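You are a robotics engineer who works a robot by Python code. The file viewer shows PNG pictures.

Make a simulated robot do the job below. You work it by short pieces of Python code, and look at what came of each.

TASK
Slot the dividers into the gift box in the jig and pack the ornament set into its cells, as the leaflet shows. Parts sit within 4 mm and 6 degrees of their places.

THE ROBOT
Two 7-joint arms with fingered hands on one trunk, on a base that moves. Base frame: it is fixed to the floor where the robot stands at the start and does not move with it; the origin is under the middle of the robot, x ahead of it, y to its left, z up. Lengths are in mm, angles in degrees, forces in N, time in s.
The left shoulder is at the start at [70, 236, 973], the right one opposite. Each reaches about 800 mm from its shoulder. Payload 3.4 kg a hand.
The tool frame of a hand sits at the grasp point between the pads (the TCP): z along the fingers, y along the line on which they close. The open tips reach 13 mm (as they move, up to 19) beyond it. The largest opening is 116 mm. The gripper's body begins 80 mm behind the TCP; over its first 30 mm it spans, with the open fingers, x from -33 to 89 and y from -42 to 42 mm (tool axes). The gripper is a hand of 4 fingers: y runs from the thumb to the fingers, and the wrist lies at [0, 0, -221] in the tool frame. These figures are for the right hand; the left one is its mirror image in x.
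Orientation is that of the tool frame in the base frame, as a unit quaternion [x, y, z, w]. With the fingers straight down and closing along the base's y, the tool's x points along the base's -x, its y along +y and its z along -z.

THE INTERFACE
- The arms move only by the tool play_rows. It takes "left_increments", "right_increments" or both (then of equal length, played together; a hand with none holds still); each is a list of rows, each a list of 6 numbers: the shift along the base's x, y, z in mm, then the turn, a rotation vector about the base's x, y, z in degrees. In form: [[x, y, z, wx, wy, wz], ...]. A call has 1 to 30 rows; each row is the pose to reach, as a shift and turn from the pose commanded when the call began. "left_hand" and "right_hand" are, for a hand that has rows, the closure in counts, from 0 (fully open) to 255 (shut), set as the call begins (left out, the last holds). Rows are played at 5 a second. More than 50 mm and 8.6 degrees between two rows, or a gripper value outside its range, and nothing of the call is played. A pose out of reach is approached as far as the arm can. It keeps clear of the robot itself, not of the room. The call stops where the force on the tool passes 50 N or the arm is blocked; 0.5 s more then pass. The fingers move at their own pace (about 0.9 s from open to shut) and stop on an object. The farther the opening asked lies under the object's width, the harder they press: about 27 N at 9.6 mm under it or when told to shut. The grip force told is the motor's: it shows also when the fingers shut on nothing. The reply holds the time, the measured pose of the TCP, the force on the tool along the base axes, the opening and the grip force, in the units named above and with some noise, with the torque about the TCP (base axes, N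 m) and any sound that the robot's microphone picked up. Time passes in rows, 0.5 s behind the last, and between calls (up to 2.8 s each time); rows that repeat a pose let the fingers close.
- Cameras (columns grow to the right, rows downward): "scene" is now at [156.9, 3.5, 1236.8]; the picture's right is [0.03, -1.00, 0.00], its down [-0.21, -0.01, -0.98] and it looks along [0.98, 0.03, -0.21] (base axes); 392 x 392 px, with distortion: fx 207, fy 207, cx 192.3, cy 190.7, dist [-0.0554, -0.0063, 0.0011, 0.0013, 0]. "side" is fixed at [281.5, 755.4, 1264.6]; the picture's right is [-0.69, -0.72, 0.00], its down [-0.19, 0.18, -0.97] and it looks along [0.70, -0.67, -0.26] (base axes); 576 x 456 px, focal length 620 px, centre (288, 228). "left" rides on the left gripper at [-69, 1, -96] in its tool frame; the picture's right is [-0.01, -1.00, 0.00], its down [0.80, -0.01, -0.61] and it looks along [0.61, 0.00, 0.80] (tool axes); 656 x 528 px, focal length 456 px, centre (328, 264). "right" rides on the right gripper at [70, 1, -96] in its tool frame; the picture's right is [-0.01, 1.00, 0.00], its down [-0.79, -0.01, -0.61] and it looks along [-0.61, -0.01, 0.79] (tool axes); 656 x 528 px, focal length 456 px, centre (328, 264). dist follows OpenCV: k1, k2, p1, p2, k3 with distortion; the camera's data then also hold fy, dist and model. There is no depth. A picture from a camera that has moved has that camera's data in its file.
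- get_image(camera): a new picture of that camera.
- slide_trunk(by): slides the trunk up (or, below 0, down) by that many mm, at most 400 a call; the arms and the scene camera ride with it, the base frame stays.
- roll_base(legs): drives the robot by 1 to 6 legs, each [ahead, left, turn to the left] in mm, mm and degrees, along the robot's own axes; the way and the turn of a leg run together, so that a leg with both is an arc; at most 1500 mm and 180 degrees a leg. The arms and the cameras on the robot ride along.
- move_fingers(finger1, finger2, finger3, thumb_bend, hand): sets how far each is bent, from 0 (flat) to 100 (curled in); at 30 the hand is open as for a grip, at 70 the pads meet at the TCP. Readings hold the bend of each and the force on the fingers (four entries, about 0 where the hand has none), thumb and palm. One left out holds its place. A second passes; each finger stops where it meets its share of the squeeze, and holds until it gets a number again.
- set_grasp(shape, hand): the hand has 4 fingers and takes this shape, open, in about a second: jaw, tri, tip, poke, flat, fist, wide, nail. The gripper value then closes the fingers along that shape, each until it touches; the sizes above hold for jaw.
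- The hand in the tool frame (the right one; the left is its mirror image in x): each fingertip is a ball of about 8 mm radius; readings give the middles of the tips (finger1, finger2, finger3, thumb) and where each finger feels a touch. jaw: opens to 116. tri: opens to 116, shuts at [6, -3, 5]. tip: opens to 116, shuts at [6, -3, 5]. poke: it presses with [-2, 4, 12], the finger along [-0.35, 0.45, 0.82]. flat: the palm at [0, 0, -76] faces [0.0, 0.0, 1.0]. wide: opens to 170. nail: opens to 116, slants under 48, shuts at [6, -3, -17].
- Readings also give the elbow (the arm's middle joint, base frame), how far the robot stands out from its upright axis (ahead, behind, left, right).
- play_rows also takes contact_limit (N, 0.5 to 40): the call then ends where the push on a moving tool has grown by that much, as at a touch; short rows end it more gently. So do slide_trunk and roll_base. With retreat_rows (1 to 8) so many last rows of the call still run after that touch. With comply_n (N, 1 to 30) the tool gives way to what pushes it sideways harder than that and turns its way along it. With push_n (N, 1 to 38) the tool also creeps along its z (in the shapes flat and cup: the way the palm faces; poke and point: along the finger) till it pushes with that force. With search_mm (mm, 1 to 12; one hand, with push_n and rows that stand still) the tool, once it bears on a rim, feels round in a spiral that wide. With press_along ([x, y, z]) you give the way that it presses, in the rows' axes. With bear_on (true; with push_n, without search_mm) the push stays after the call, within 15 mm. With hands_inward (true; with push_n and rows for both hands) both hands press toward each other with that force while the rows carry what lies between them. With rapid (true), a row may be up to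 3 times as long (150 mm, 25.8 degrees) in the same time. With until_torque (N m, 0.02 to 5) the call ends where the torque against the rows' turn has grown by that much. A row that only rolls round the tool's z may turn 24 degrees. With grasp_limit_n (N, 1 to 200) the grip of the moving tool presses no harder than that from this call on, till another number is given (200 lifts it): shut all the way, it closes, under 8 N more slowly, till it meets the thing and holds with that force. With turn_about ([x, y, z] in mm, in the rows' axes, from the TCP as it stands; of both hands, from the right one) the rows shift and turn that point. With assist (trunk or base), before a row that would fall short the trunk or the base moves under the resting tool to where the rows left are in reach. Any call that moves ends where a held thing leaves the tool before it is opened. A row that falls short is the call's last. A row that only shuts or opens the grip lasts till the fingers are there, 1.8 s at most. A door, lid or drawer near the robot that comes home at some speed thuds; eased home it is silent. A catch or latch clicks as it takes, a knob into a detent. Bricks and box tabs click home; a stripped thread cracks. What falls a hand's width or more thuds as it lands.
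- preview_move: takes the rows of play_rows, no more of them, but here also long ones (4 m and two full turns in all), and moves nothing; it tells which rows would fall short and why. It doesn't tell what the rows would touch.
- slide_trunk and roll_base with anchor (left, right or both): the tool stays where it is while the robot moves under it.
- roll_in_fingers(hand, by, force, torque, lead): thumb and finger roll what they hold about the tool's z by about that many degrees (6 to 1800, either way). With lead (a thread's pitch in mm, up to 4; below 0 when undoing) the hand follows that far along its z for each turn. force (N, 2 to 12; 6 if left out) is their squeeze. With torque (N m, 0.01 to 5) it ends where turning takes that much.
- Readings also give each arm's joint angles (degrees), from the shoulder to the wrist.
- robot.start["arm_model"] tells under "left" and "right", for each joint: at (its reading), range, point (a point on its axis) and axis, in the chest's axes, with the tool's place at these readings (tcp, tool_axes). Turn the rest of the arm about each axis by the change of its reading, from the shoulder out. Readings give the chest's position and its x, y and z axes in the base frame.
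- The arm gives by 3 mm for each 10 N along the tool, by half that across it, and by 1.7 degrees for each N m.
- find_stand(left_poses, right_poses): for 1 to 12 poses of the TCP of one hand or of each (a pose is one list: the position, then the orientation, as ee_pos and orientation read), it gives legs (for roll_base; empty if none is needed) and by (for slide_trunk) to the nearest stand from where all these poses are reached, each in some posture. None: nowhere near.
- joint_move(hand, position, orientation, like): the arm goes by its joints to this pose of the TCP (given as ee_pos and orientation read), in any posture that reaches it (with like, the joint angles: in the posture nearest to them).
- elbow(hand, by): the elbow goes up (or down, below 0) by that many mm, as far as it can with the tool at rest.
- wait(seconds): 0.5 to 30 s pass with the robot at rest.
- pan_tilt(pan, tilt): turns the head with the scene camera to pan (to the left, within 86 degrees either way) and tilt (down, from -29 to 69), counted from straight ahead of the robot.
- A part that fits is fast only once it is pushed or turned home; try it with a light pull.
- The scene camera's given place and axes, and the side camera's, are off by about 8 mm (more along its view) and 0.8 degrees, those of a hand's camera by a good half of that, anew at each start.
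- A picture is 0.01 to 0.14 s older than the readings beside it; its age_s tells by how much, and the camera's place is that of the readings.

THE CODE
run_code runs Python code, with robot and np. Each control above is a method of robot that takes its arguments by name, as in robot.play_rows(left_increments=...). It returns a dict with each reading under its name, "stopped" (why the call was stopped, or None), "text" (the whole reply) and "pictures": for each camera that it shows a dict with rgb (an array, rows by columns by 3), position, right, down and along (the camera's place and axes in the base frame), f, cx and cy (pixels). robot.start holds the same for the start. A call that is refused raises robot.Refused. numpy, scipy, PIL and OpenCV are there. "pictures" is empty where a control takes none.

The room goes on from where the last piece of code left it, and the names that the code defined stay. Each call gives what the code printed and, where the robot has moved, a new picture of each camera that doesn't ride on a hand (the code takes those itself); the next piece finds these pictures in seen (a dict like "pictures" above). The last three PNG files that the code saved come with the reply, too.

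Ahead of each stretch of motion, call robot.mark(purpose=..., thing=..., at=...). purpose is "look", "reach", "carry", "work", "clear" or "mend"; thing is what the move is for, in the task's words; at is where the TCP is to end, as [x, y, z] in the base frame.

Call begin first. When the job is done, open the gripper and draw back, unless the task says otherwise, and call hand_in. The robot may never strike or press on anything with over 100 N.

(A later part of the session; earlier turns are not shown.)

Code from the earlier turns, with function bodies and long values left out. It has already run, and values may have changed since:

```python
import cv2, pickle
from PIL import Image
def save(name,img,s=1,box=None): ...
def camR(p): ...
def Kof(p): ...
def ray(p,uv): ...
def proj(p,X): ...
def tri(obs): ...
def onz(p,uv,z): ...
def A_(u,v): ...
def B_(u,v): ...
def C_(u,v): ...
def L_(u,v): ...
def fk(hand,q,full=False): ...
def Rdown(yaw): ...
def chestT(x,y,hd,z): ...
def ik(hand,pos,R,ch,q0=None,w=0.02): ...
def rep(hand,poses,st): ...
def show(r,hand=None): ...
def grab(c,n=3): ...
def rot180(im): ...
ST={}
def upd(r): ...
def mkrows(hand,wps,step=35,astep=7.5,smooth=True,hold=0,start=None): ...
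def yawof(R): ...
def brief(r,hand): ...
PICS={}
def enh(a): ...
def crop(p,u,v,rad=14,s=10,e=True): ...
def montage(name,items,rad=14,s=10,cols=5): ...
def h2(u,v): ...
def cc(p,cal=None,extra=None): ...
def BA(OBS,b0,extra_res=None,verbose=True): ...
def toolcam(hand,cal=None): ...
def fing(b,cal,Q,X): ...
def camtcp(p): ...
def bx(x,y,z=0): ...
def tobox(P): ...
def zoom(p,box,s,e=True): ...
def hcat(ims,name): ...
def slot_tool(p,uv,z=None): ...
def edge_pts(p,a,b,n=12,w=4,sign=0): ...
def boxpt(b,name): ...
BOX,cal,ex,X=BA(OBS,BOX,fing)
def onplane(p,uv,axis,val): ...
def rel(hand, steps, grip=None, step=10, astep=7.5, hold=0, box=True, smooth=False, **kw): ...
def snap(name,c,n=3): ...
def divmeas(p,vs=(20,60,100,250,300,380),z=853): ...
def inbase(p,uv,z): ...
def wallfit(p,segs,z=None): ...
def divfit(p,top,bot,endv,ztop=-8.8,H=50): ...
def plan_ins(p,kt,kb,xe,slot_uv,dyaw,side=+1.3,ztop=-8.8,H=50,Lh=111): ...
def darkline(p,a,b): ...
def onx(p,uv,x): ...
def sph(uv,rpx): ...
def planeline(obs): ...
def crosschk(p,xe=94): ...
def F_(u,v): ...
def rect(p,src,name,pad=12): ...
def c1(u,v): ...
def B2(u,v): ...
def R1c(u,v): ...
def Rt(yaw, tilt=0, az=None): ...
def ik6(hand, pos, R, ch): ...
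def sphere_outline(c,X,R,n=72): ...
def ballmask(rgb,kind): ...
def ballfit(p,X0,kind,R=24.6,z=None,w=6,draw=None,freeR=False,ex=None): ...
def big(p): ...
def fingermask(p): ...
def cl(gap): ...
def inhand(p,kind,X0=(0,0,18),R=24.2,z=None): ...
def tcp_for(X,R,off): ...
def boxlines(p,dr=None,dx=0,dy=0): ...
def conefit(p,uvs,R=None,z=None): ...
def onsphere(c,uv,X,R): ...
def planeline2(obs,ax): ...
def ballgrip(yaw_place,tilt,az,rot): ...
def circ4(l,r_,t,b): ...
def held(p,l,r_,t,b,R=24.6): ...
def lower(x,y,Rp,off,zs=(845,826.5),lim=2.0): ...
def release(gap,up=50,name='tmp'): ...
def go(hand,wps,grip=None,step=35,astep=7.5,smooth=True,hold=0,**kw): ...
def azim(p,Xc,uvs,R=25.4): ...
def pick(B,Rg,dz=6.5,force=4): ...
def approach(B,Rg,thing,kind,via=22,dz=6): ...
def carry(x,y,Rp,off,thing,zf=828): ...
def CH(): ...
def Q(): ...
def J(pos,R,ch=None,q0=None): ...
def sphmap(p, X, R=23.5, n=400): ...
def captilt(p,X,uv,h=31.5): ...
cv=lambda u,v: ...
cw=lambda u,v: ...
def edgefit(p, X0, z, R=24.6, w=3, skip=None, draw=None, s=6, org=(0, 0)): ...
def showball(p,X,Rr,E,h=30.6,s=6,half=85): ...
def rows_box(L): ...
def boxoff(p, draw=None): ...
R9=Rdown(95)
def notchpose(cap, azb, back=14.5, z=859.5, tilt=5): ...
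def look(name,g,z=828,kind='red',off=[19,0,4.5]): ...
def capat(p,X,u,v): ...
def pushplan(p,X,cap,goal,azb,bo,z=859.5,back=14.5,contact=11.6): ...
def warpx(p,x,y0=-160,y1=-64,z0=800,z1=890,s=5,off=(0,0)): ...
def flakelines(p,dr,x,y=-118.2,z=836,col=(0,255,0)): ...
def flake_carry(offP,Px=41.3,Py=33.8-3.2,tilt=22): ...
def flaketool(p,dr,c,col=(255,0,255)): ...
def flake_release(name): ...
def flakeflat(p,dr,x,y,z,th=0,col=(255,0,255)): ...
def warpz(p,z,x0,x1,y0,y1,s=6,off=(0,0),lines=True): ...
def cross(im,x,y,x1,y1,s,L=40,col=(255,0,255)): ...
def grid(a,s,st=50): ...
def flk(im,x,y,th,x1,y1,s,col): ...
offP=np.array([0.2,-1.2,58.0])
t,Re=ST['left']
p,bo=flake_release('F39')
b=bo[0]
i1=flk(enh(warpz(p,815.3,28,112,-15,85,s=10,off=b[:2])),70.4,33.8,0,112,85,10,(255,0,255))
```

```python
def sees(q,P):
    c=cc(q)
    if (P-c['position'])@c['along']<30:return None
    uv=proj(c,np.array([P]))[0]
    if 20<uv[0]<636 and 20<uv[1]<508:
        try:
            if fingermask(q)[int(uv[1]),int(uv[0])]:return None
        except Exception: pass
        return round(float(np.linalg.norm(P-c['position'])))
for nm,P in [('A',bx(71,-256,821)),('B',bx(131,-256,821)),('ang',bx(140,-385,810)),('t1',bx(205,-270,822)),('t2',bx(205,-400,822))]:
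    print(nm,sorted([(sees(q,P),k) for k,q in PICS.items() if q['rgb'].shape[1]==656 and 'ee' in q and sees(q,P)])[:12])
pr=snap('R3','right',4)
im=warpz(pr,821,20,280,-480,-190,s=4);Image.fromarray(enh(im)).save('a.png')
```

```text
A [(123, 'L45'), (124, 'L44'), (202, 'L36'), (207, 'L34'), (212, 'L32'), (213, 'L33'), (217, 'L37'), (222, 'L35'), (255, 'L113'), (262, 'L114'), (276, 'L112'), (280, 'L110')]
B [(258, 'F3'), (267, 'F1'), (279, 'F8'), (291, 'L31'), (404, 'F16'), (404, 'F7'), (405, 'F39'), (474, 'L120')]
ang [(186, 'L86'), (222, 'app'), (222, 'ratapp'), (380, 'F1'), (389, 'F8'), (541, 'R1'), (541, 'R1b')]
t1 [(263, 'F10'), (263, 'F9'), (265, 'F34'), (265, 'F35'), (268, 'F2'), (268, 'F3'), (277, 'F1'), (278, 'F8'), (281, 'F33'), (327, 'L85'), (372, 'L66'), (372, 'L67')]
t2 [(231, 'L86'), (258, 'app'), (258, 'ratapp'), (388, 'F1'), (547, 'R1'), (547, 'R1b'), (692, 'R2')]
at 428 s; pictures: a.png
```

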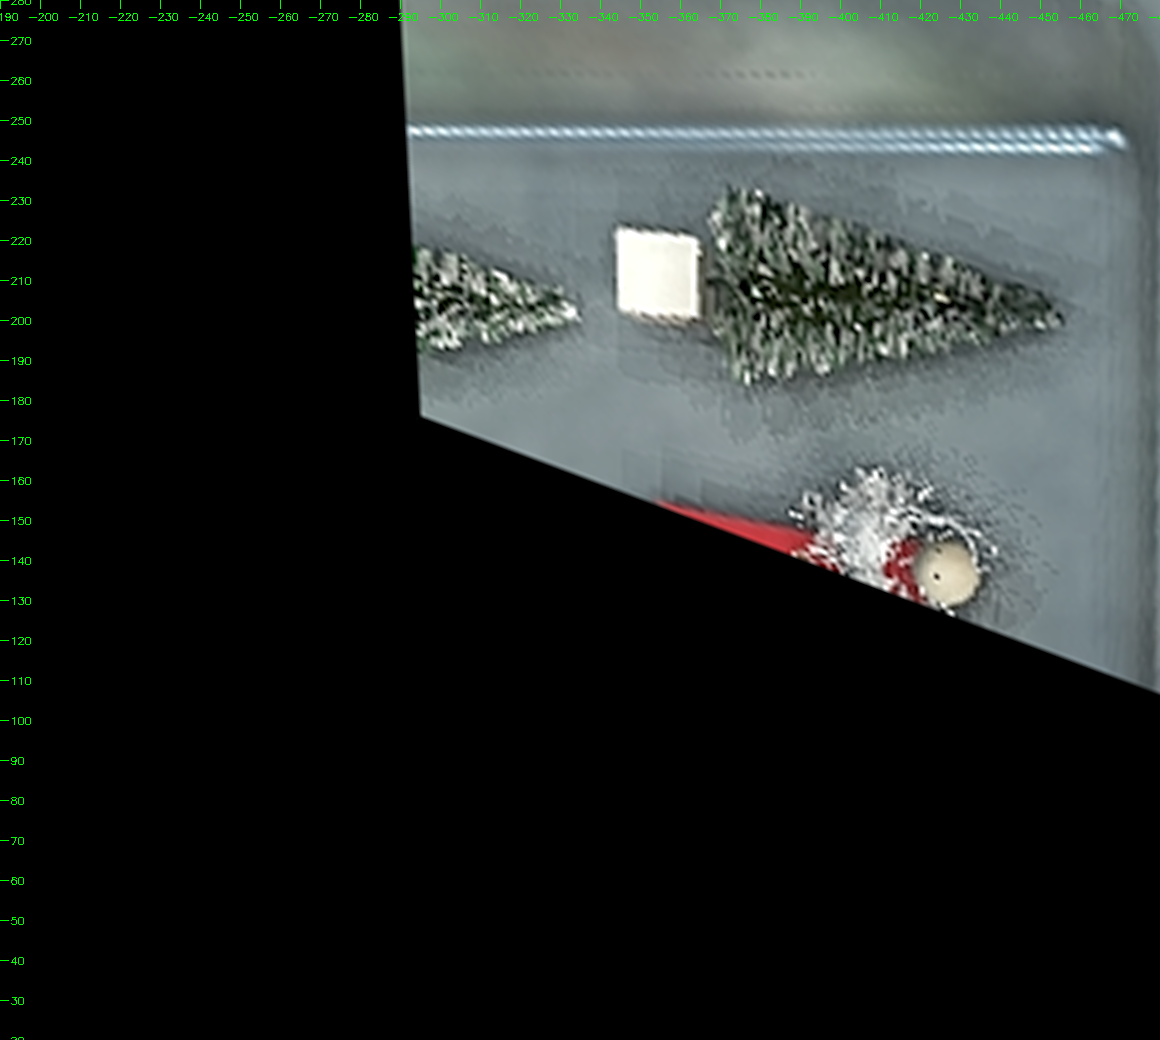

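```python
Image.fromarray(np.hstack([enh(warpz(PICS[n],821,30,170,-310,-210,s=5)) for n in ['L32','L36','R1b']])).save('a.png')
Image.fromarray(enh(big(PICS['L44']))).save('b.png');Image.fromarray(enh(big(PICS['L32']))).save('c.png')
for n in['L32','L36','L44']:print(n,tobox(PICS[n]['position']),PICS[n]['along'])
```

```text
L32 [   3.1 -410.6  944.9] [-0.1  0.6 -0.8]
L36 [   4.7 -411.3  926.2] [-0.1  0.6 -0.8]
L44 [  57.8 -205.   932.9] [-0.4 -0.5 -0.8]
at 428 s; pictures: a.png, b.png, c.png
```

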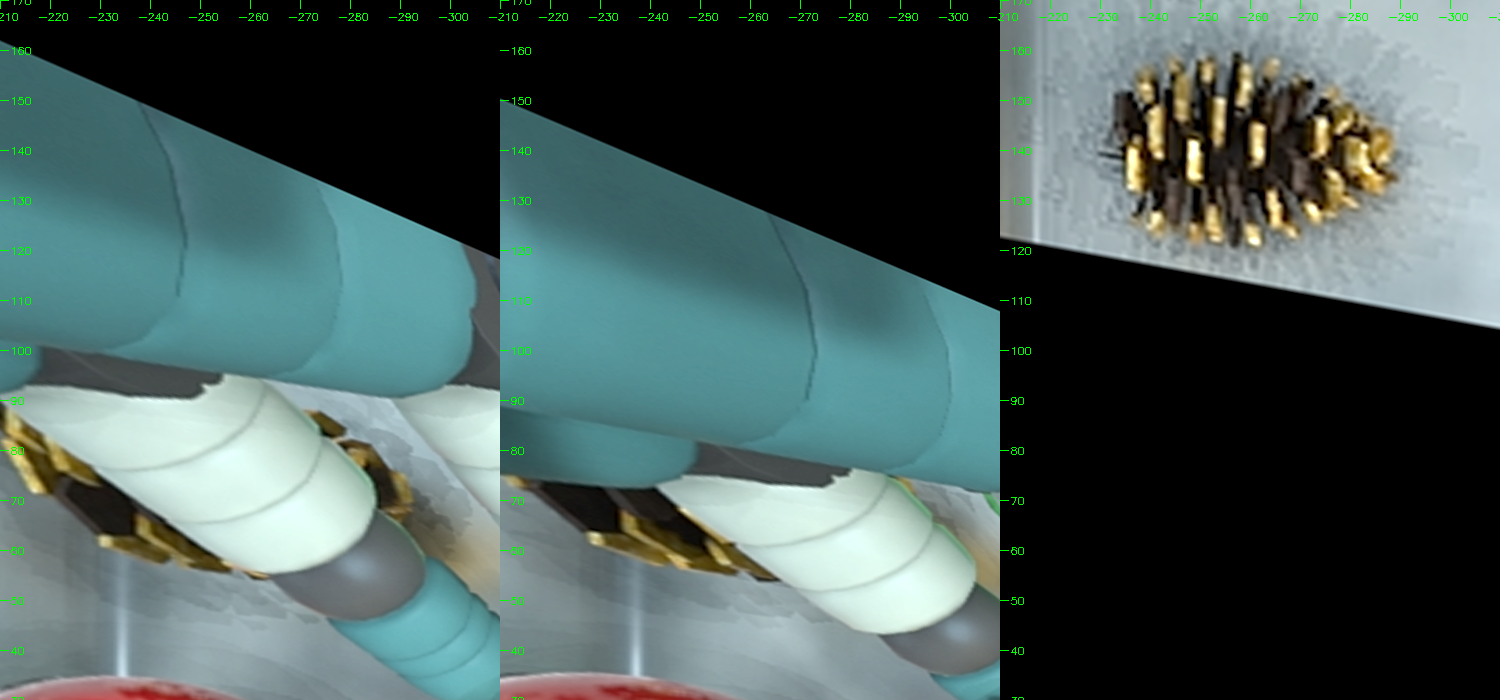

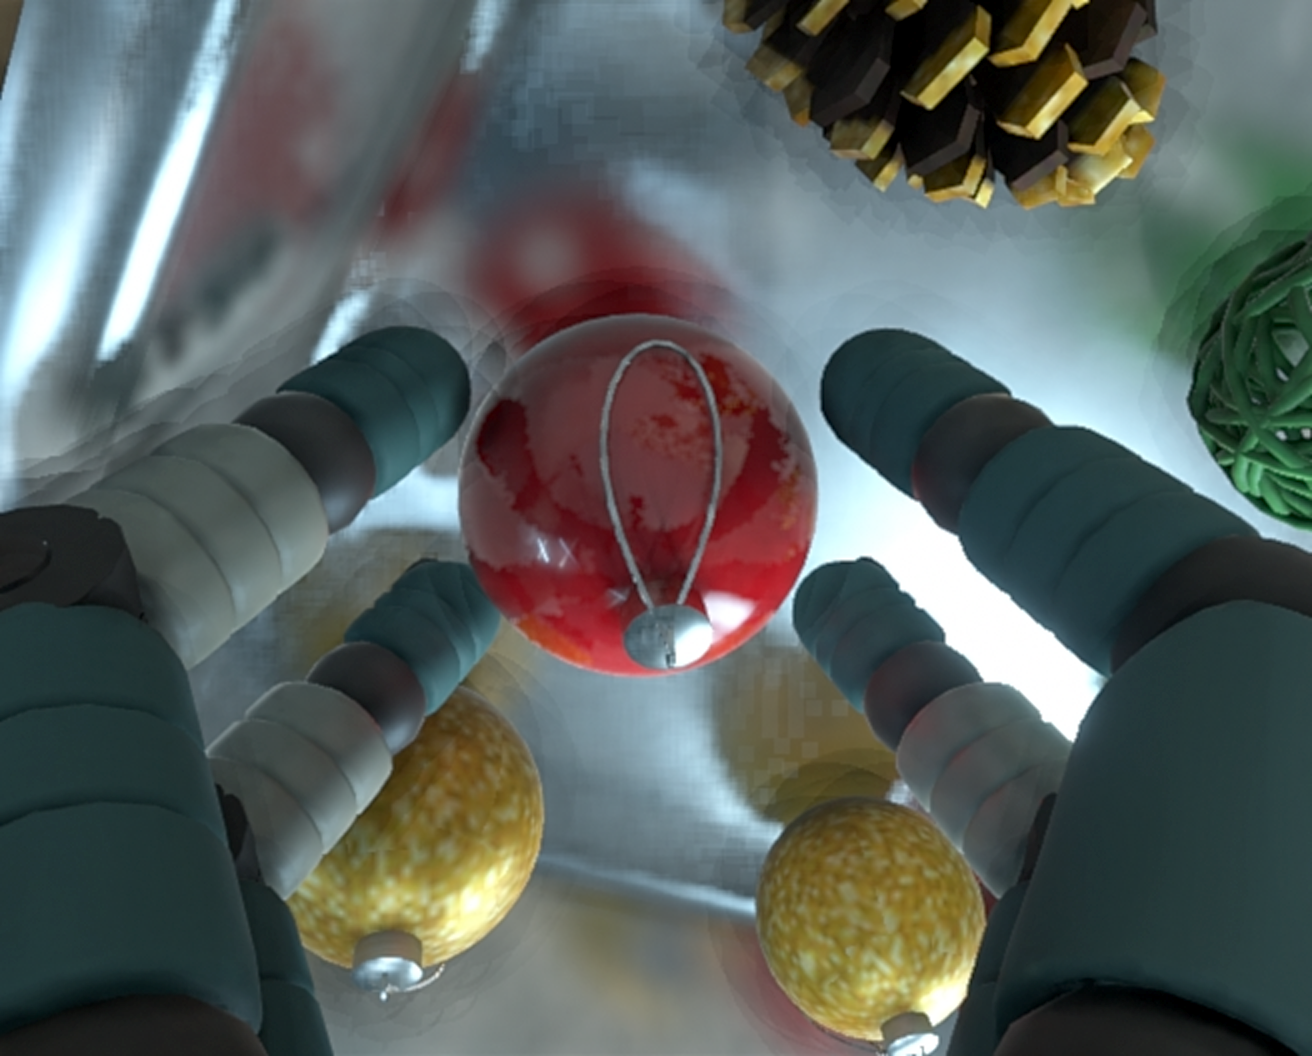

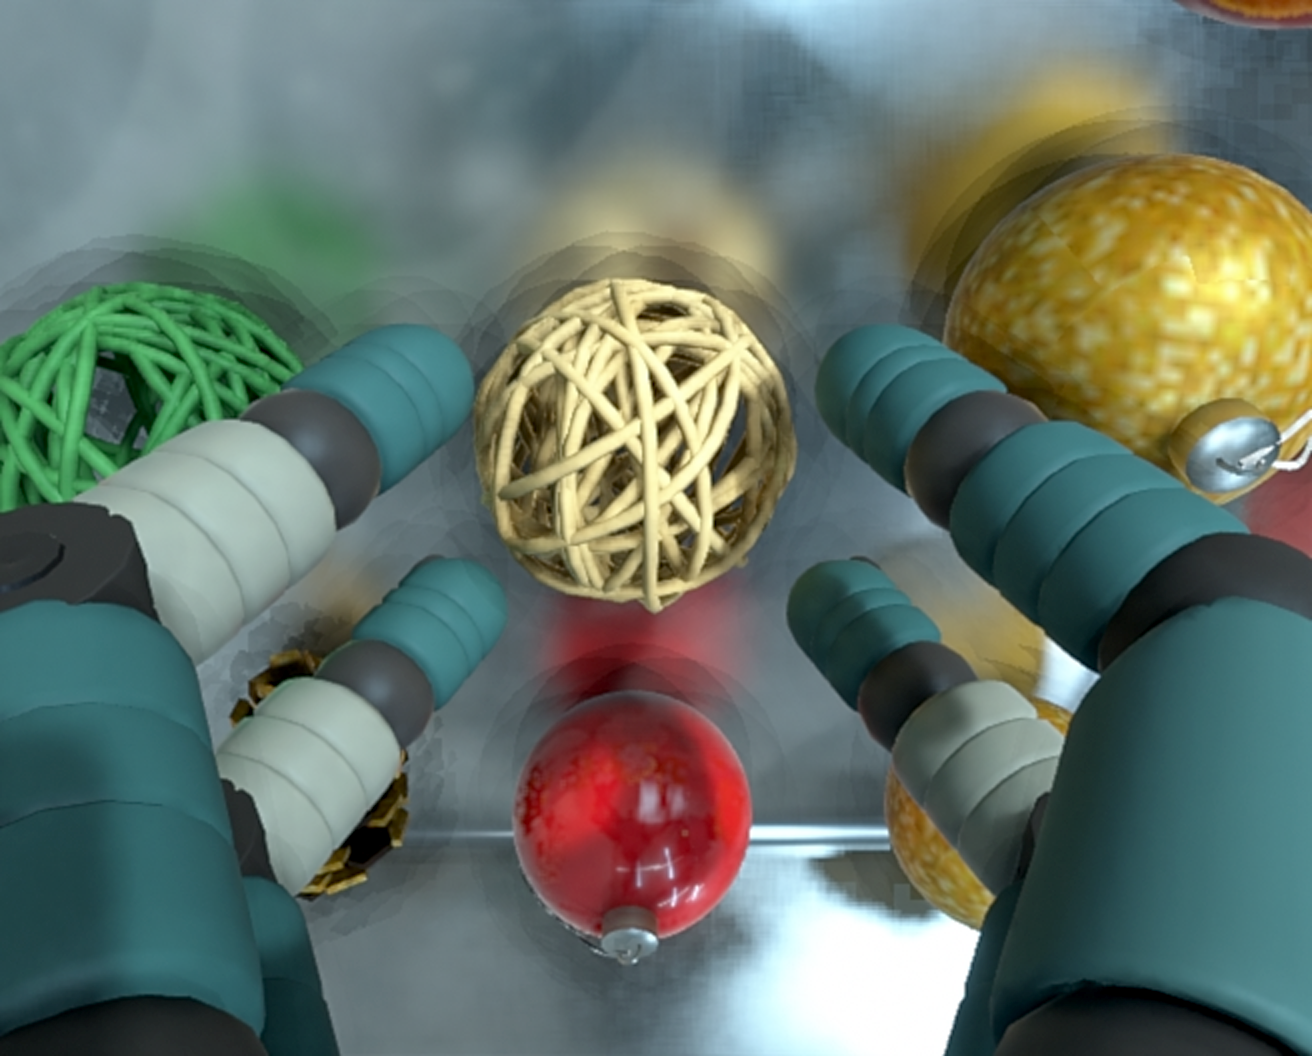

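```python
robot.mark(purpose='reach',thing='pine cone',at=list(bx(74,-258,829)))
r=go('left',[(bx(76,-40,912),Rt(95,5,BOX[2]),35),(bx(75,-215,905),R9,42),(bx(74,-258,880),R9,22)],grip=cl(48),grasp_limit_n=20)
p=snap('K1','left',5);print(tobox(ST['left'][0]))
Image.fromarray(enh(big(p))).save('b.png')
Image.fromarray(enh(warpz(p,821,40,170,-310,-210,s=8))).save('a.png')
```

```text
t 430.4 stop None pos [1101.5, -57.0, 880.7] yaw 94.94 z [0.001, 0.001, -1.0] F [0.0, -0.7, 0.0] M [-0.01, -0.05, -0.01] gap 46.8 gf 0.1 q [45.6, 49.1, -60.5, 104.1, -118.4, 90.3, 67.5]
    ["left joints allow a turn about the tool's z of: [240.0, -130.0]"]
[  73.  -259.5  879.8]
at 430 s; pictures: scene, side, b.png, a.png
```

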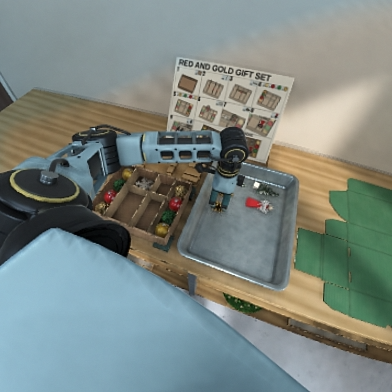

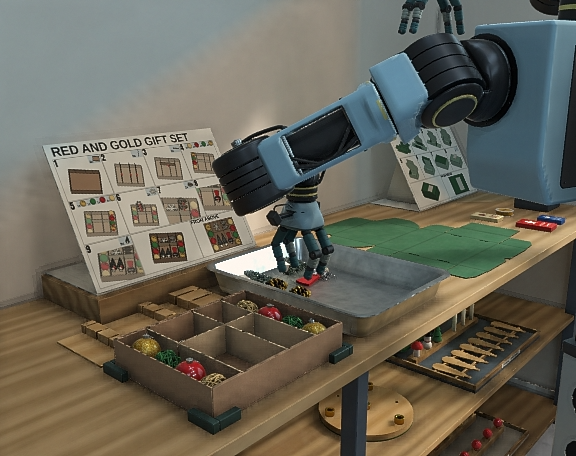

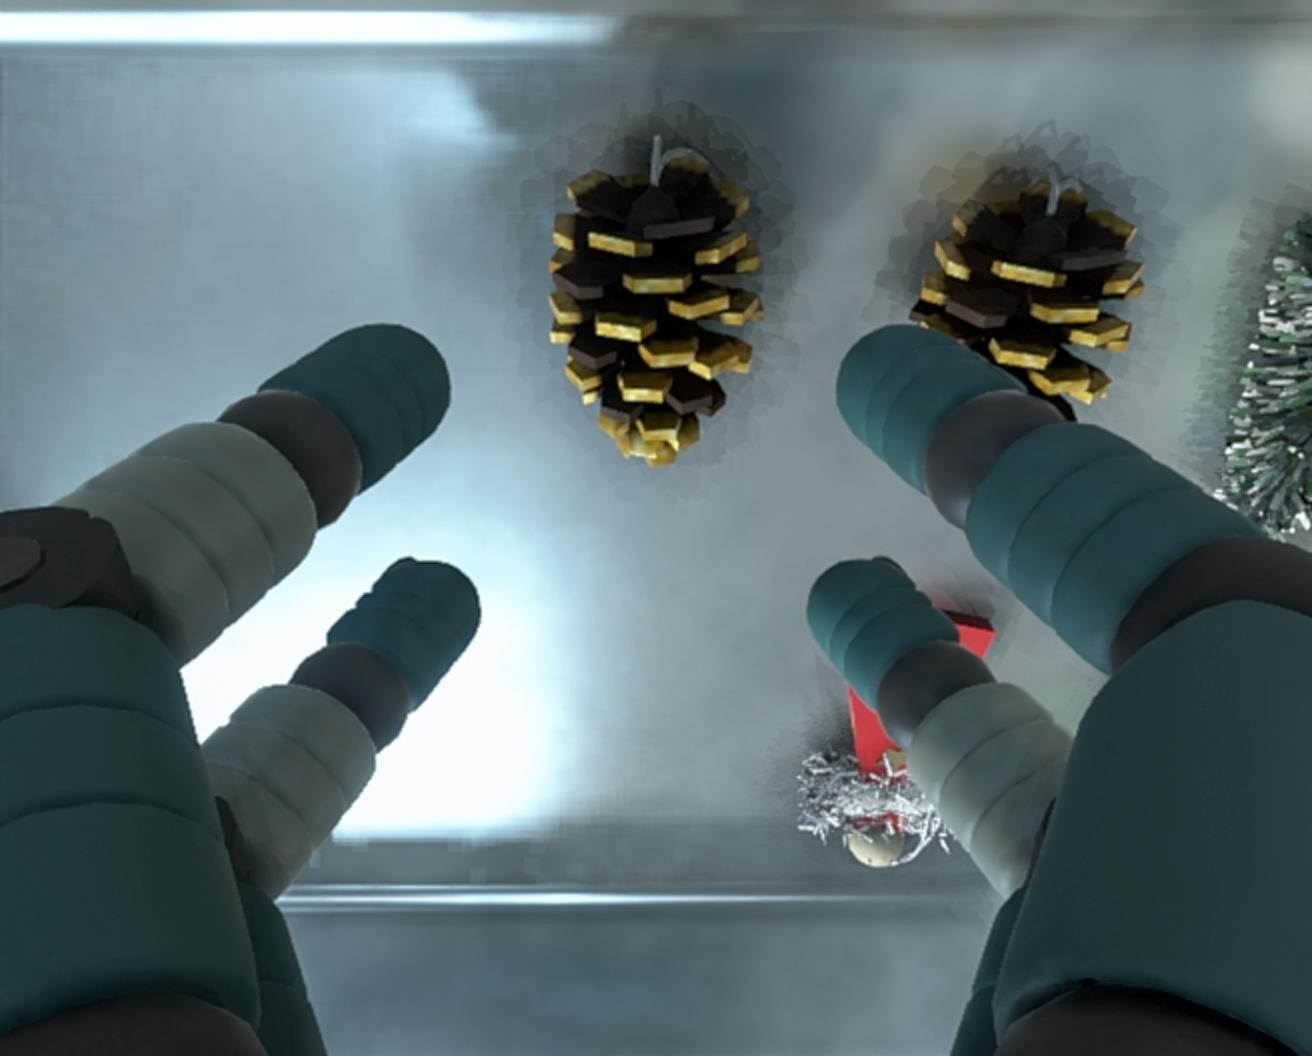

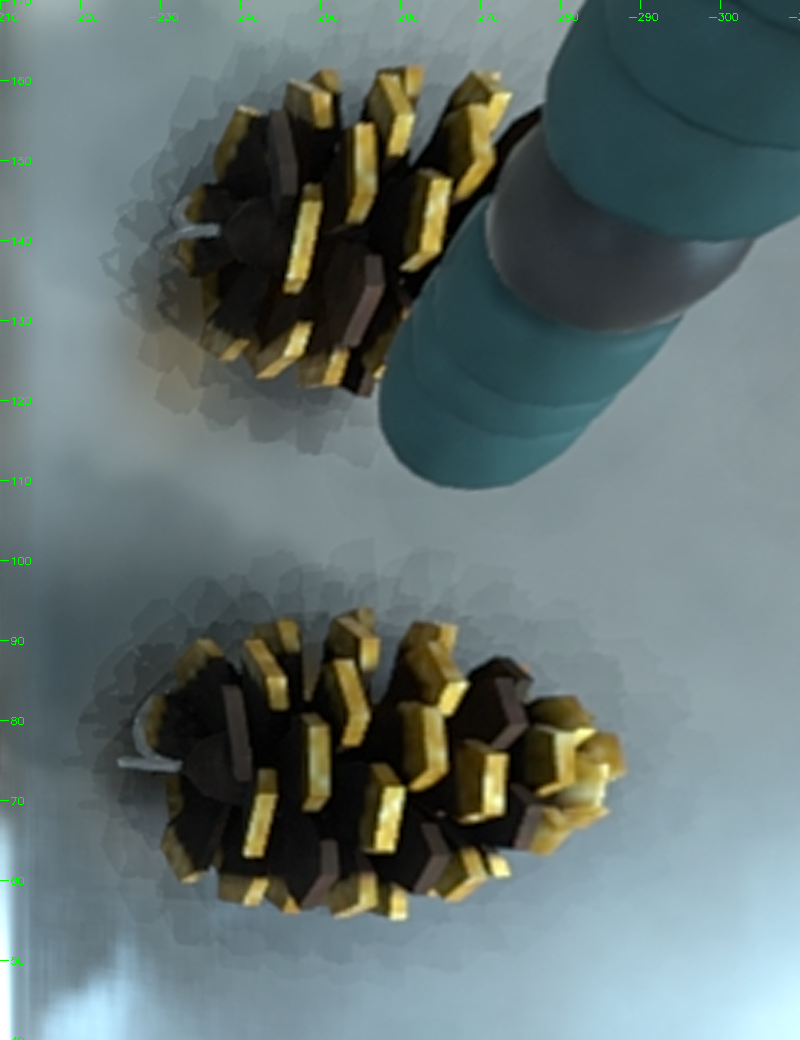

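```python
r=rel('left',[(1.5,4.3,-20),(1.5,4.3,-40),(1.5,4.3,-52)],step=12,contact_limit=3)
p=snap('K2','left',5);print(tobox(ST['left'][0]))
Image.fromarray(enh(big(p))).save('b.png')
Image.fromarray(enh(warpz(p,821,40,120,-310,-210,s=10))).save('a.png')
```

```text
t 433.0 stop None pos [1104.2, -51.7, 828.1] yaw 94.94 z [0.001, 0.001, -1.0] F [0.3, 1.0, 1.0] M [0.01, 0.04, 0.02] gap 46.8 gf 0.1 q [41.9, 47.2, -63.0, 97.9, -122.3, 83.4, 64.9]
    ["left joints allow a turn about the tool's z of: [240.0, -130.0]"]
   box [  75.7 -253.3  828.1]
[  75.5 -253.3  827.6]
at 433 s; pictures: scene, side, b.png, a.png
```

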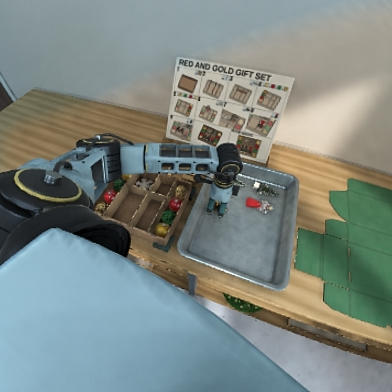

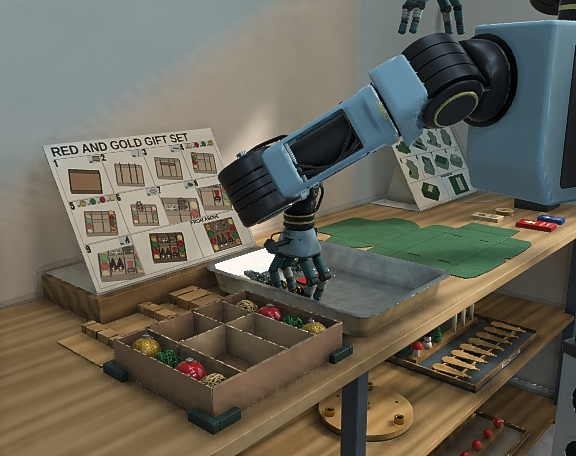

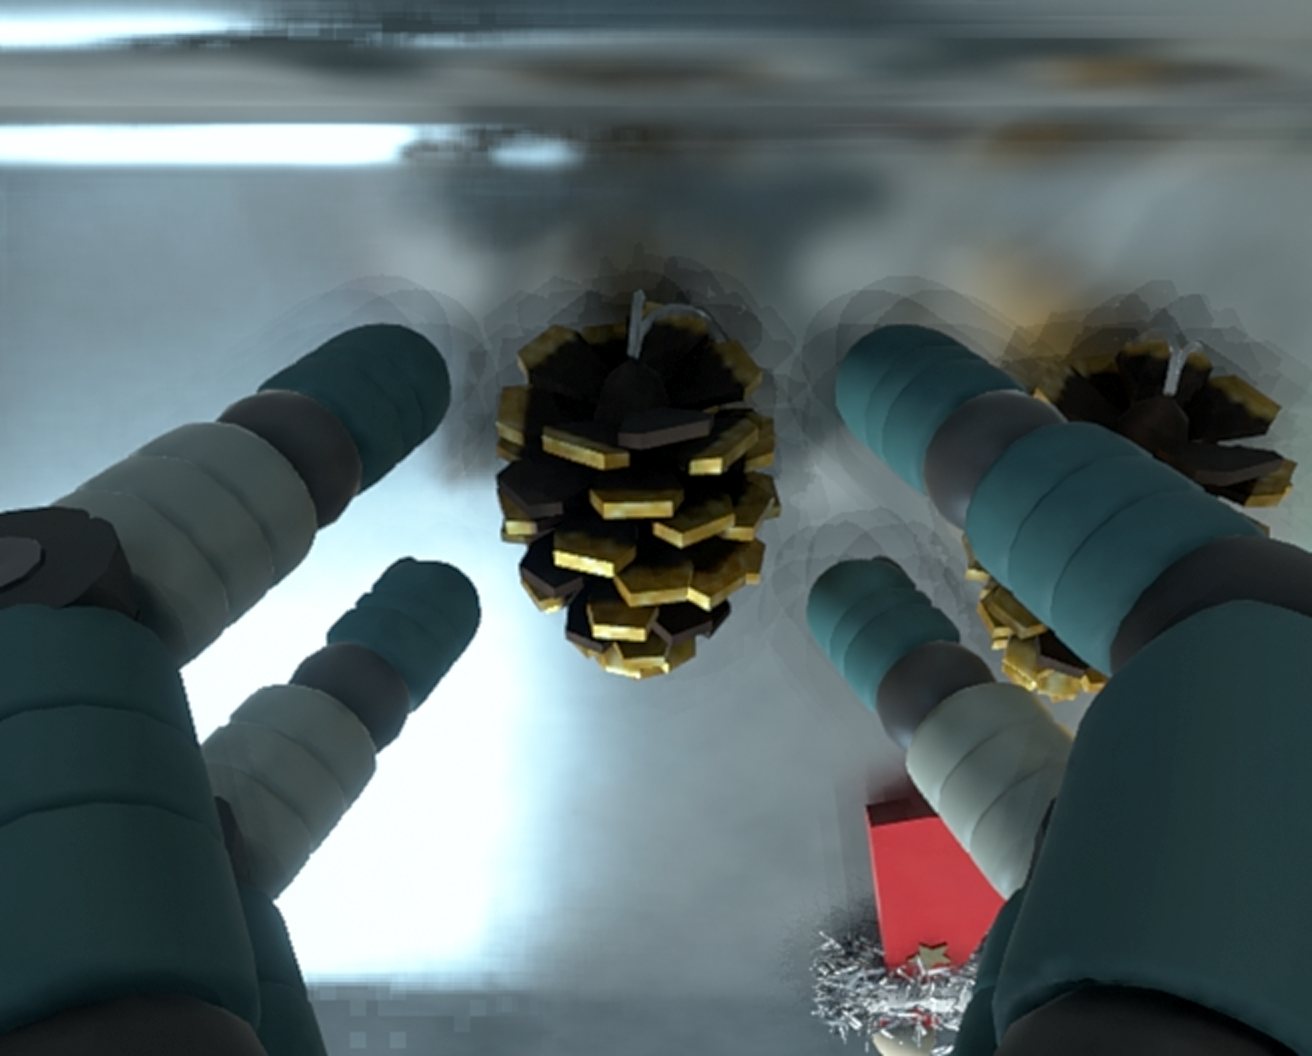

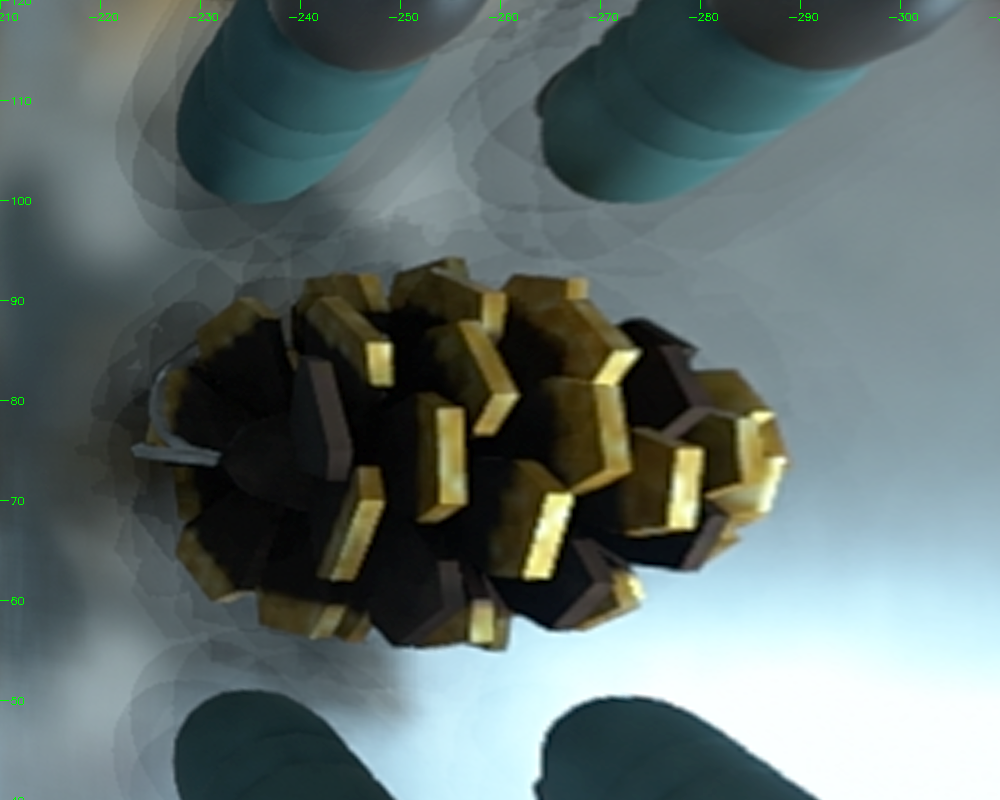

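```python
r=upd(robot.play_rows(left_increments=rows_box([(-0.9,-3.7,0)]*2+[(-0.9,-3.7,0)]*5),left_hand=255,grasp_limit_n=4));brief(r,'left');print(r['left_finger forces'],r['left_fingertips'],r.get('left_touch'))
p=snap('K3','left',5);print(tobox(ST['left'][0]))
Image.fromarray(enh(big(p))).save('b.png')
Image.fromarray(enh(warpz(p,821,40,120,-310,-210,s=10))).save('a.png')
```

```text
t 434.9 stop None pos [1102.6, -55.5, 826.4] yaw 94.94 z [0.001, -0.001, -1.0] F [-0.1, 0.1, 0.1] M [-0.02, 0.01, -0.02] gap 22.4 gf 3.0 q [41.9, 46.7, -63.2, 97.9, -122.6, 83.5, 65.4]
    ["left joints allow a turn about the tool's z of: [240.0, -130.0]"]
[3.2, 2.6, 2.8, 0.0, 3.0, 0.0] [[-18.6, 21.7, 5.1], [19.0, 17.5, 3.8], [19.3, -15.1, 4.8], [-19.3, -19.7, 4.4]] [[-15.6, 16.3, 5.9], [16.1, 12.2, 3.4], [15.9, -10.1, 5.0], [-15.9, -13.9, 4.3]]
[  72.8 -257.   826.3]
at 435 s; pictures: scene, side, b.png, a.png
```

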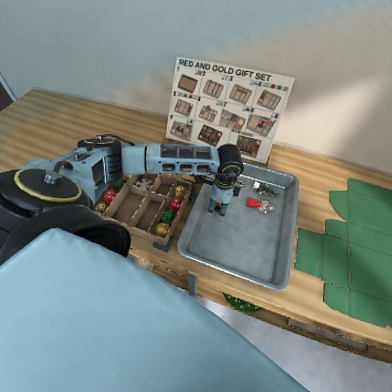

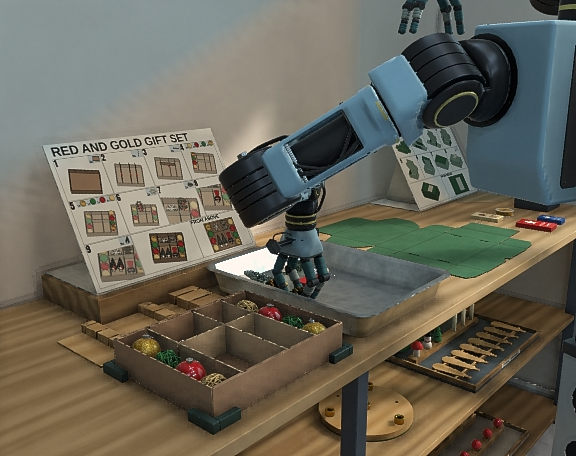

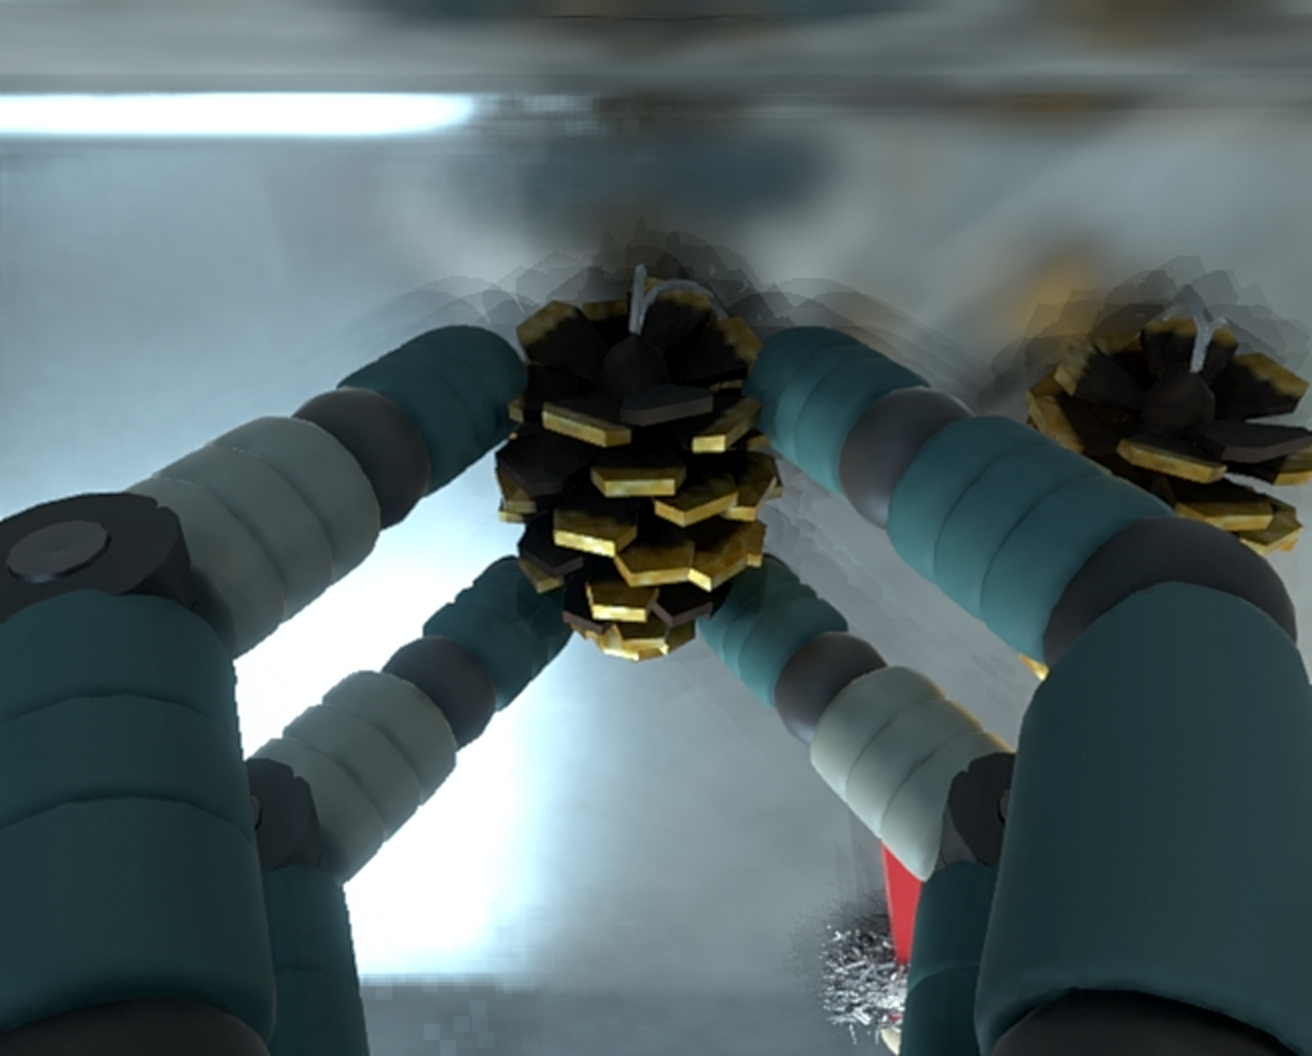

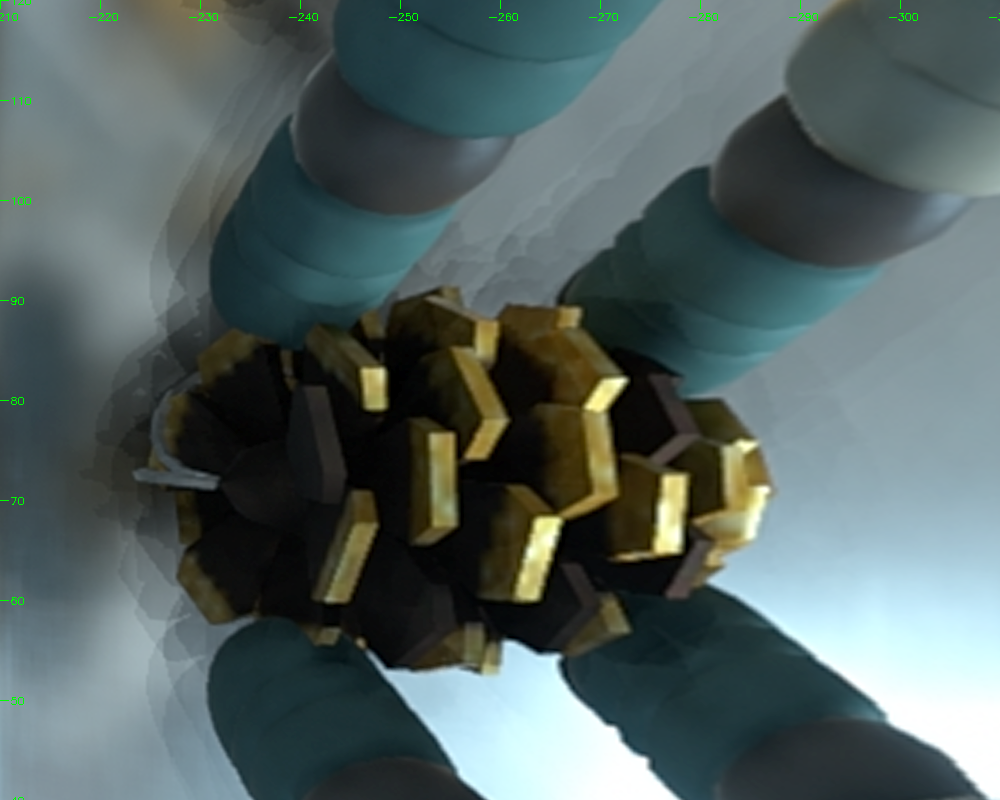

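```python
offK=np.array([2.7,1.0,5.3])
T=tcp_for(bx(89.0,-46.7-3.0,878),R9,offK)
robot.mark(purpose='carry',thing='pine cone',at=list(T-[0,0,12]))
p0,R0=ST['left']
r=go('left',[(p0+[0,0,10],R0,8),(p0+[0,0,45],R0,18),(bx(76,-235,900),R9,28),(bx(86,-90,903),R9,36),(T+[0,0,8],R9,20),(T,R9,10)])
print(r['left_finger forces'],r['left_fingertips'],r.get('left_touch'))
p=snap('K4','left',5);bo=boxoff(p);print(bo);b=bo[0];t,Re=ST['left'];C=tobox(t+Re.apply(offK))-np.r_[b[:2],0];print(C)
Image.fromarray(enh(big(p))).save('b.png')
Image.fromarray(cross(enh(warpz(p,C[2],55,125,-95,5,s=10,off=b[:2])),C[0],C[1],125,5,10)).save('a.png')
```

```text
t 438.0 stop None pos [1102.4, 155.8, 883.7] yaw 94.94 z [-0.002, 0.004, -1.0] F [0.2, 0.3, 0.0] M [0.0, -0.01, -0.03] gap 22.4 gf 4.0 q [34.8, 83.4, -55.8, 105.3, -101.4, 71.5, 42.0]
    ["left joints allow a turn about the tool's z of: [210.0, -130.0]"]
[4.2, 3.5, 4.0, 0.0, 3.5, 0.0] [[-18.6, 21.7, 5.1], [19.0, 17.5, 3.8], [18.1, -14.9, 4.5], [-19.3, -19.7, 4.4]] [[-16.2, 15.6, 4.4], [16.5, 11.7, 3.5], [16.4, -9.2, 3.7], [-16.8, -14.6, 5.0]]
(array([ 0.1, -3.4, -0.1]), 20, 8)
[ 90.9 -46.2 878.6]
at 438 s; pictures: scene, side, b.png, a.png
```

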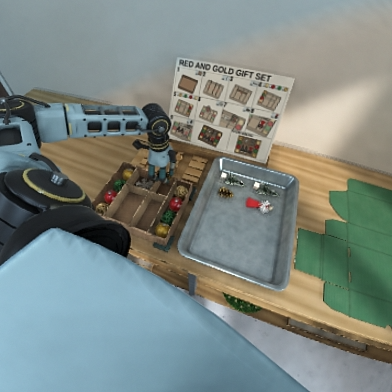

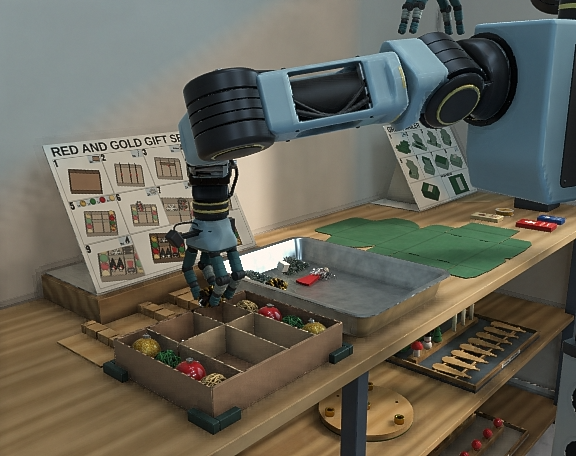

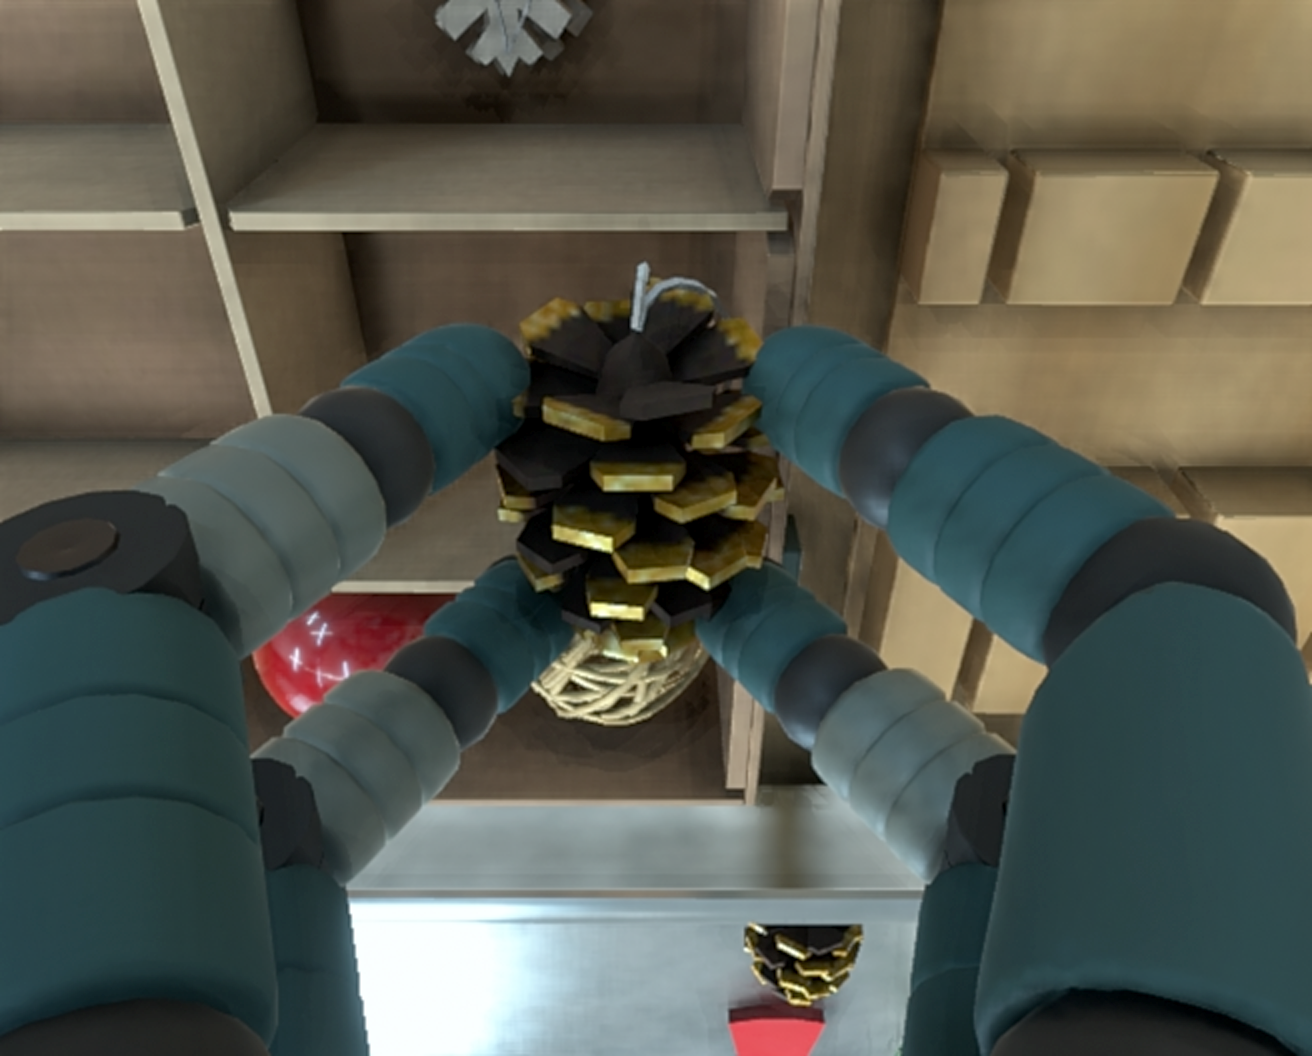

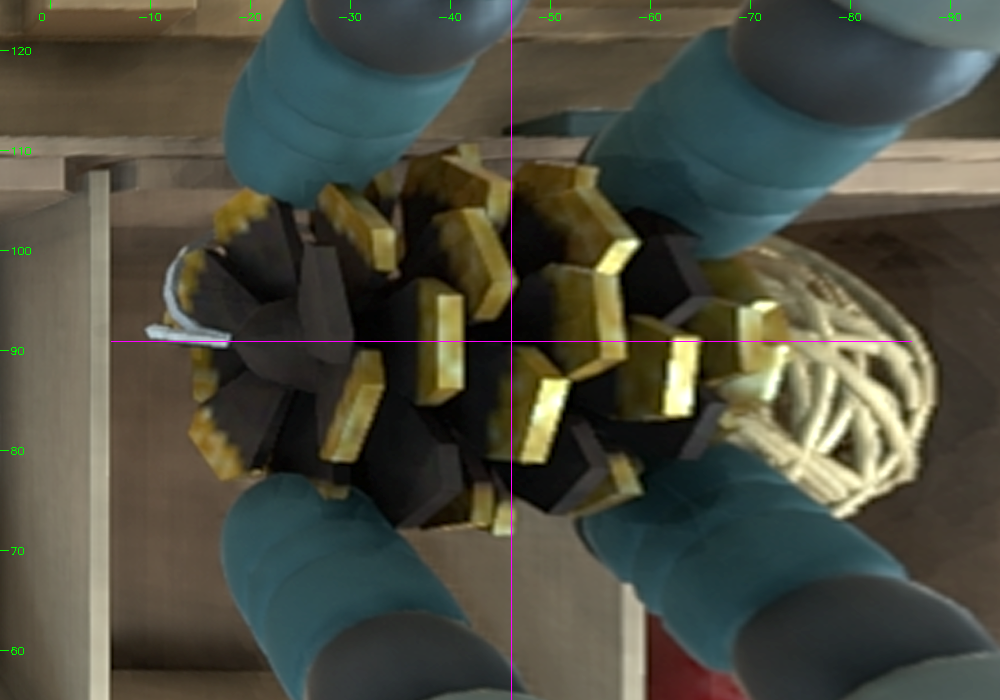

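```python
r=rel('left',[(-2.2,-1.1,-4),(-2.2,-1.1,-12)],step=8,contact_limit=2)
p=snap('K5','left',5);bo=boxoff(p);print(bo);b=bo[0];t,Re=ST['left'];C=tobox(t+Re.apply(offK))-np.r_[b[:2],0];print(C)
Image.fromarray(enh(big(p))).save('b.png')
im=cross(enh(warpz(p,C[2],55,125,-95,5,s=10,off=b[:2])),89,-46.7,125,5,10);cv2.rectangle(im,(int((5+14.7)*10),int((125-108.8)*10)),(int((5+78.7)*10),900),(0,255,255),1);Image.fromarray(im).save('a.png')
```

```text
t 439.0 stop None pos [1100.9, 154.5, 871.2] yaw 94.94 z [-0.002, 0.004, -1.0] F [0.3, 0.1, 0.7] M [-0.02, -0.03, 0.01] gap 22.4 gf 3.6 q [34.0, 82.2, -56.5, 104.3, -102.6, 70.4, 42.2]
    ["left joints allow a turn about the tool's z of: [210.0, -130.0]"]
   box [ 90.5 -47.6 871.2]
(array([-0.4, -3.1, -0. ]), 18, 8)
[ 90.  -47.7 866.3]
at 439 s; pictures: scene, side, b.png, a.png
```

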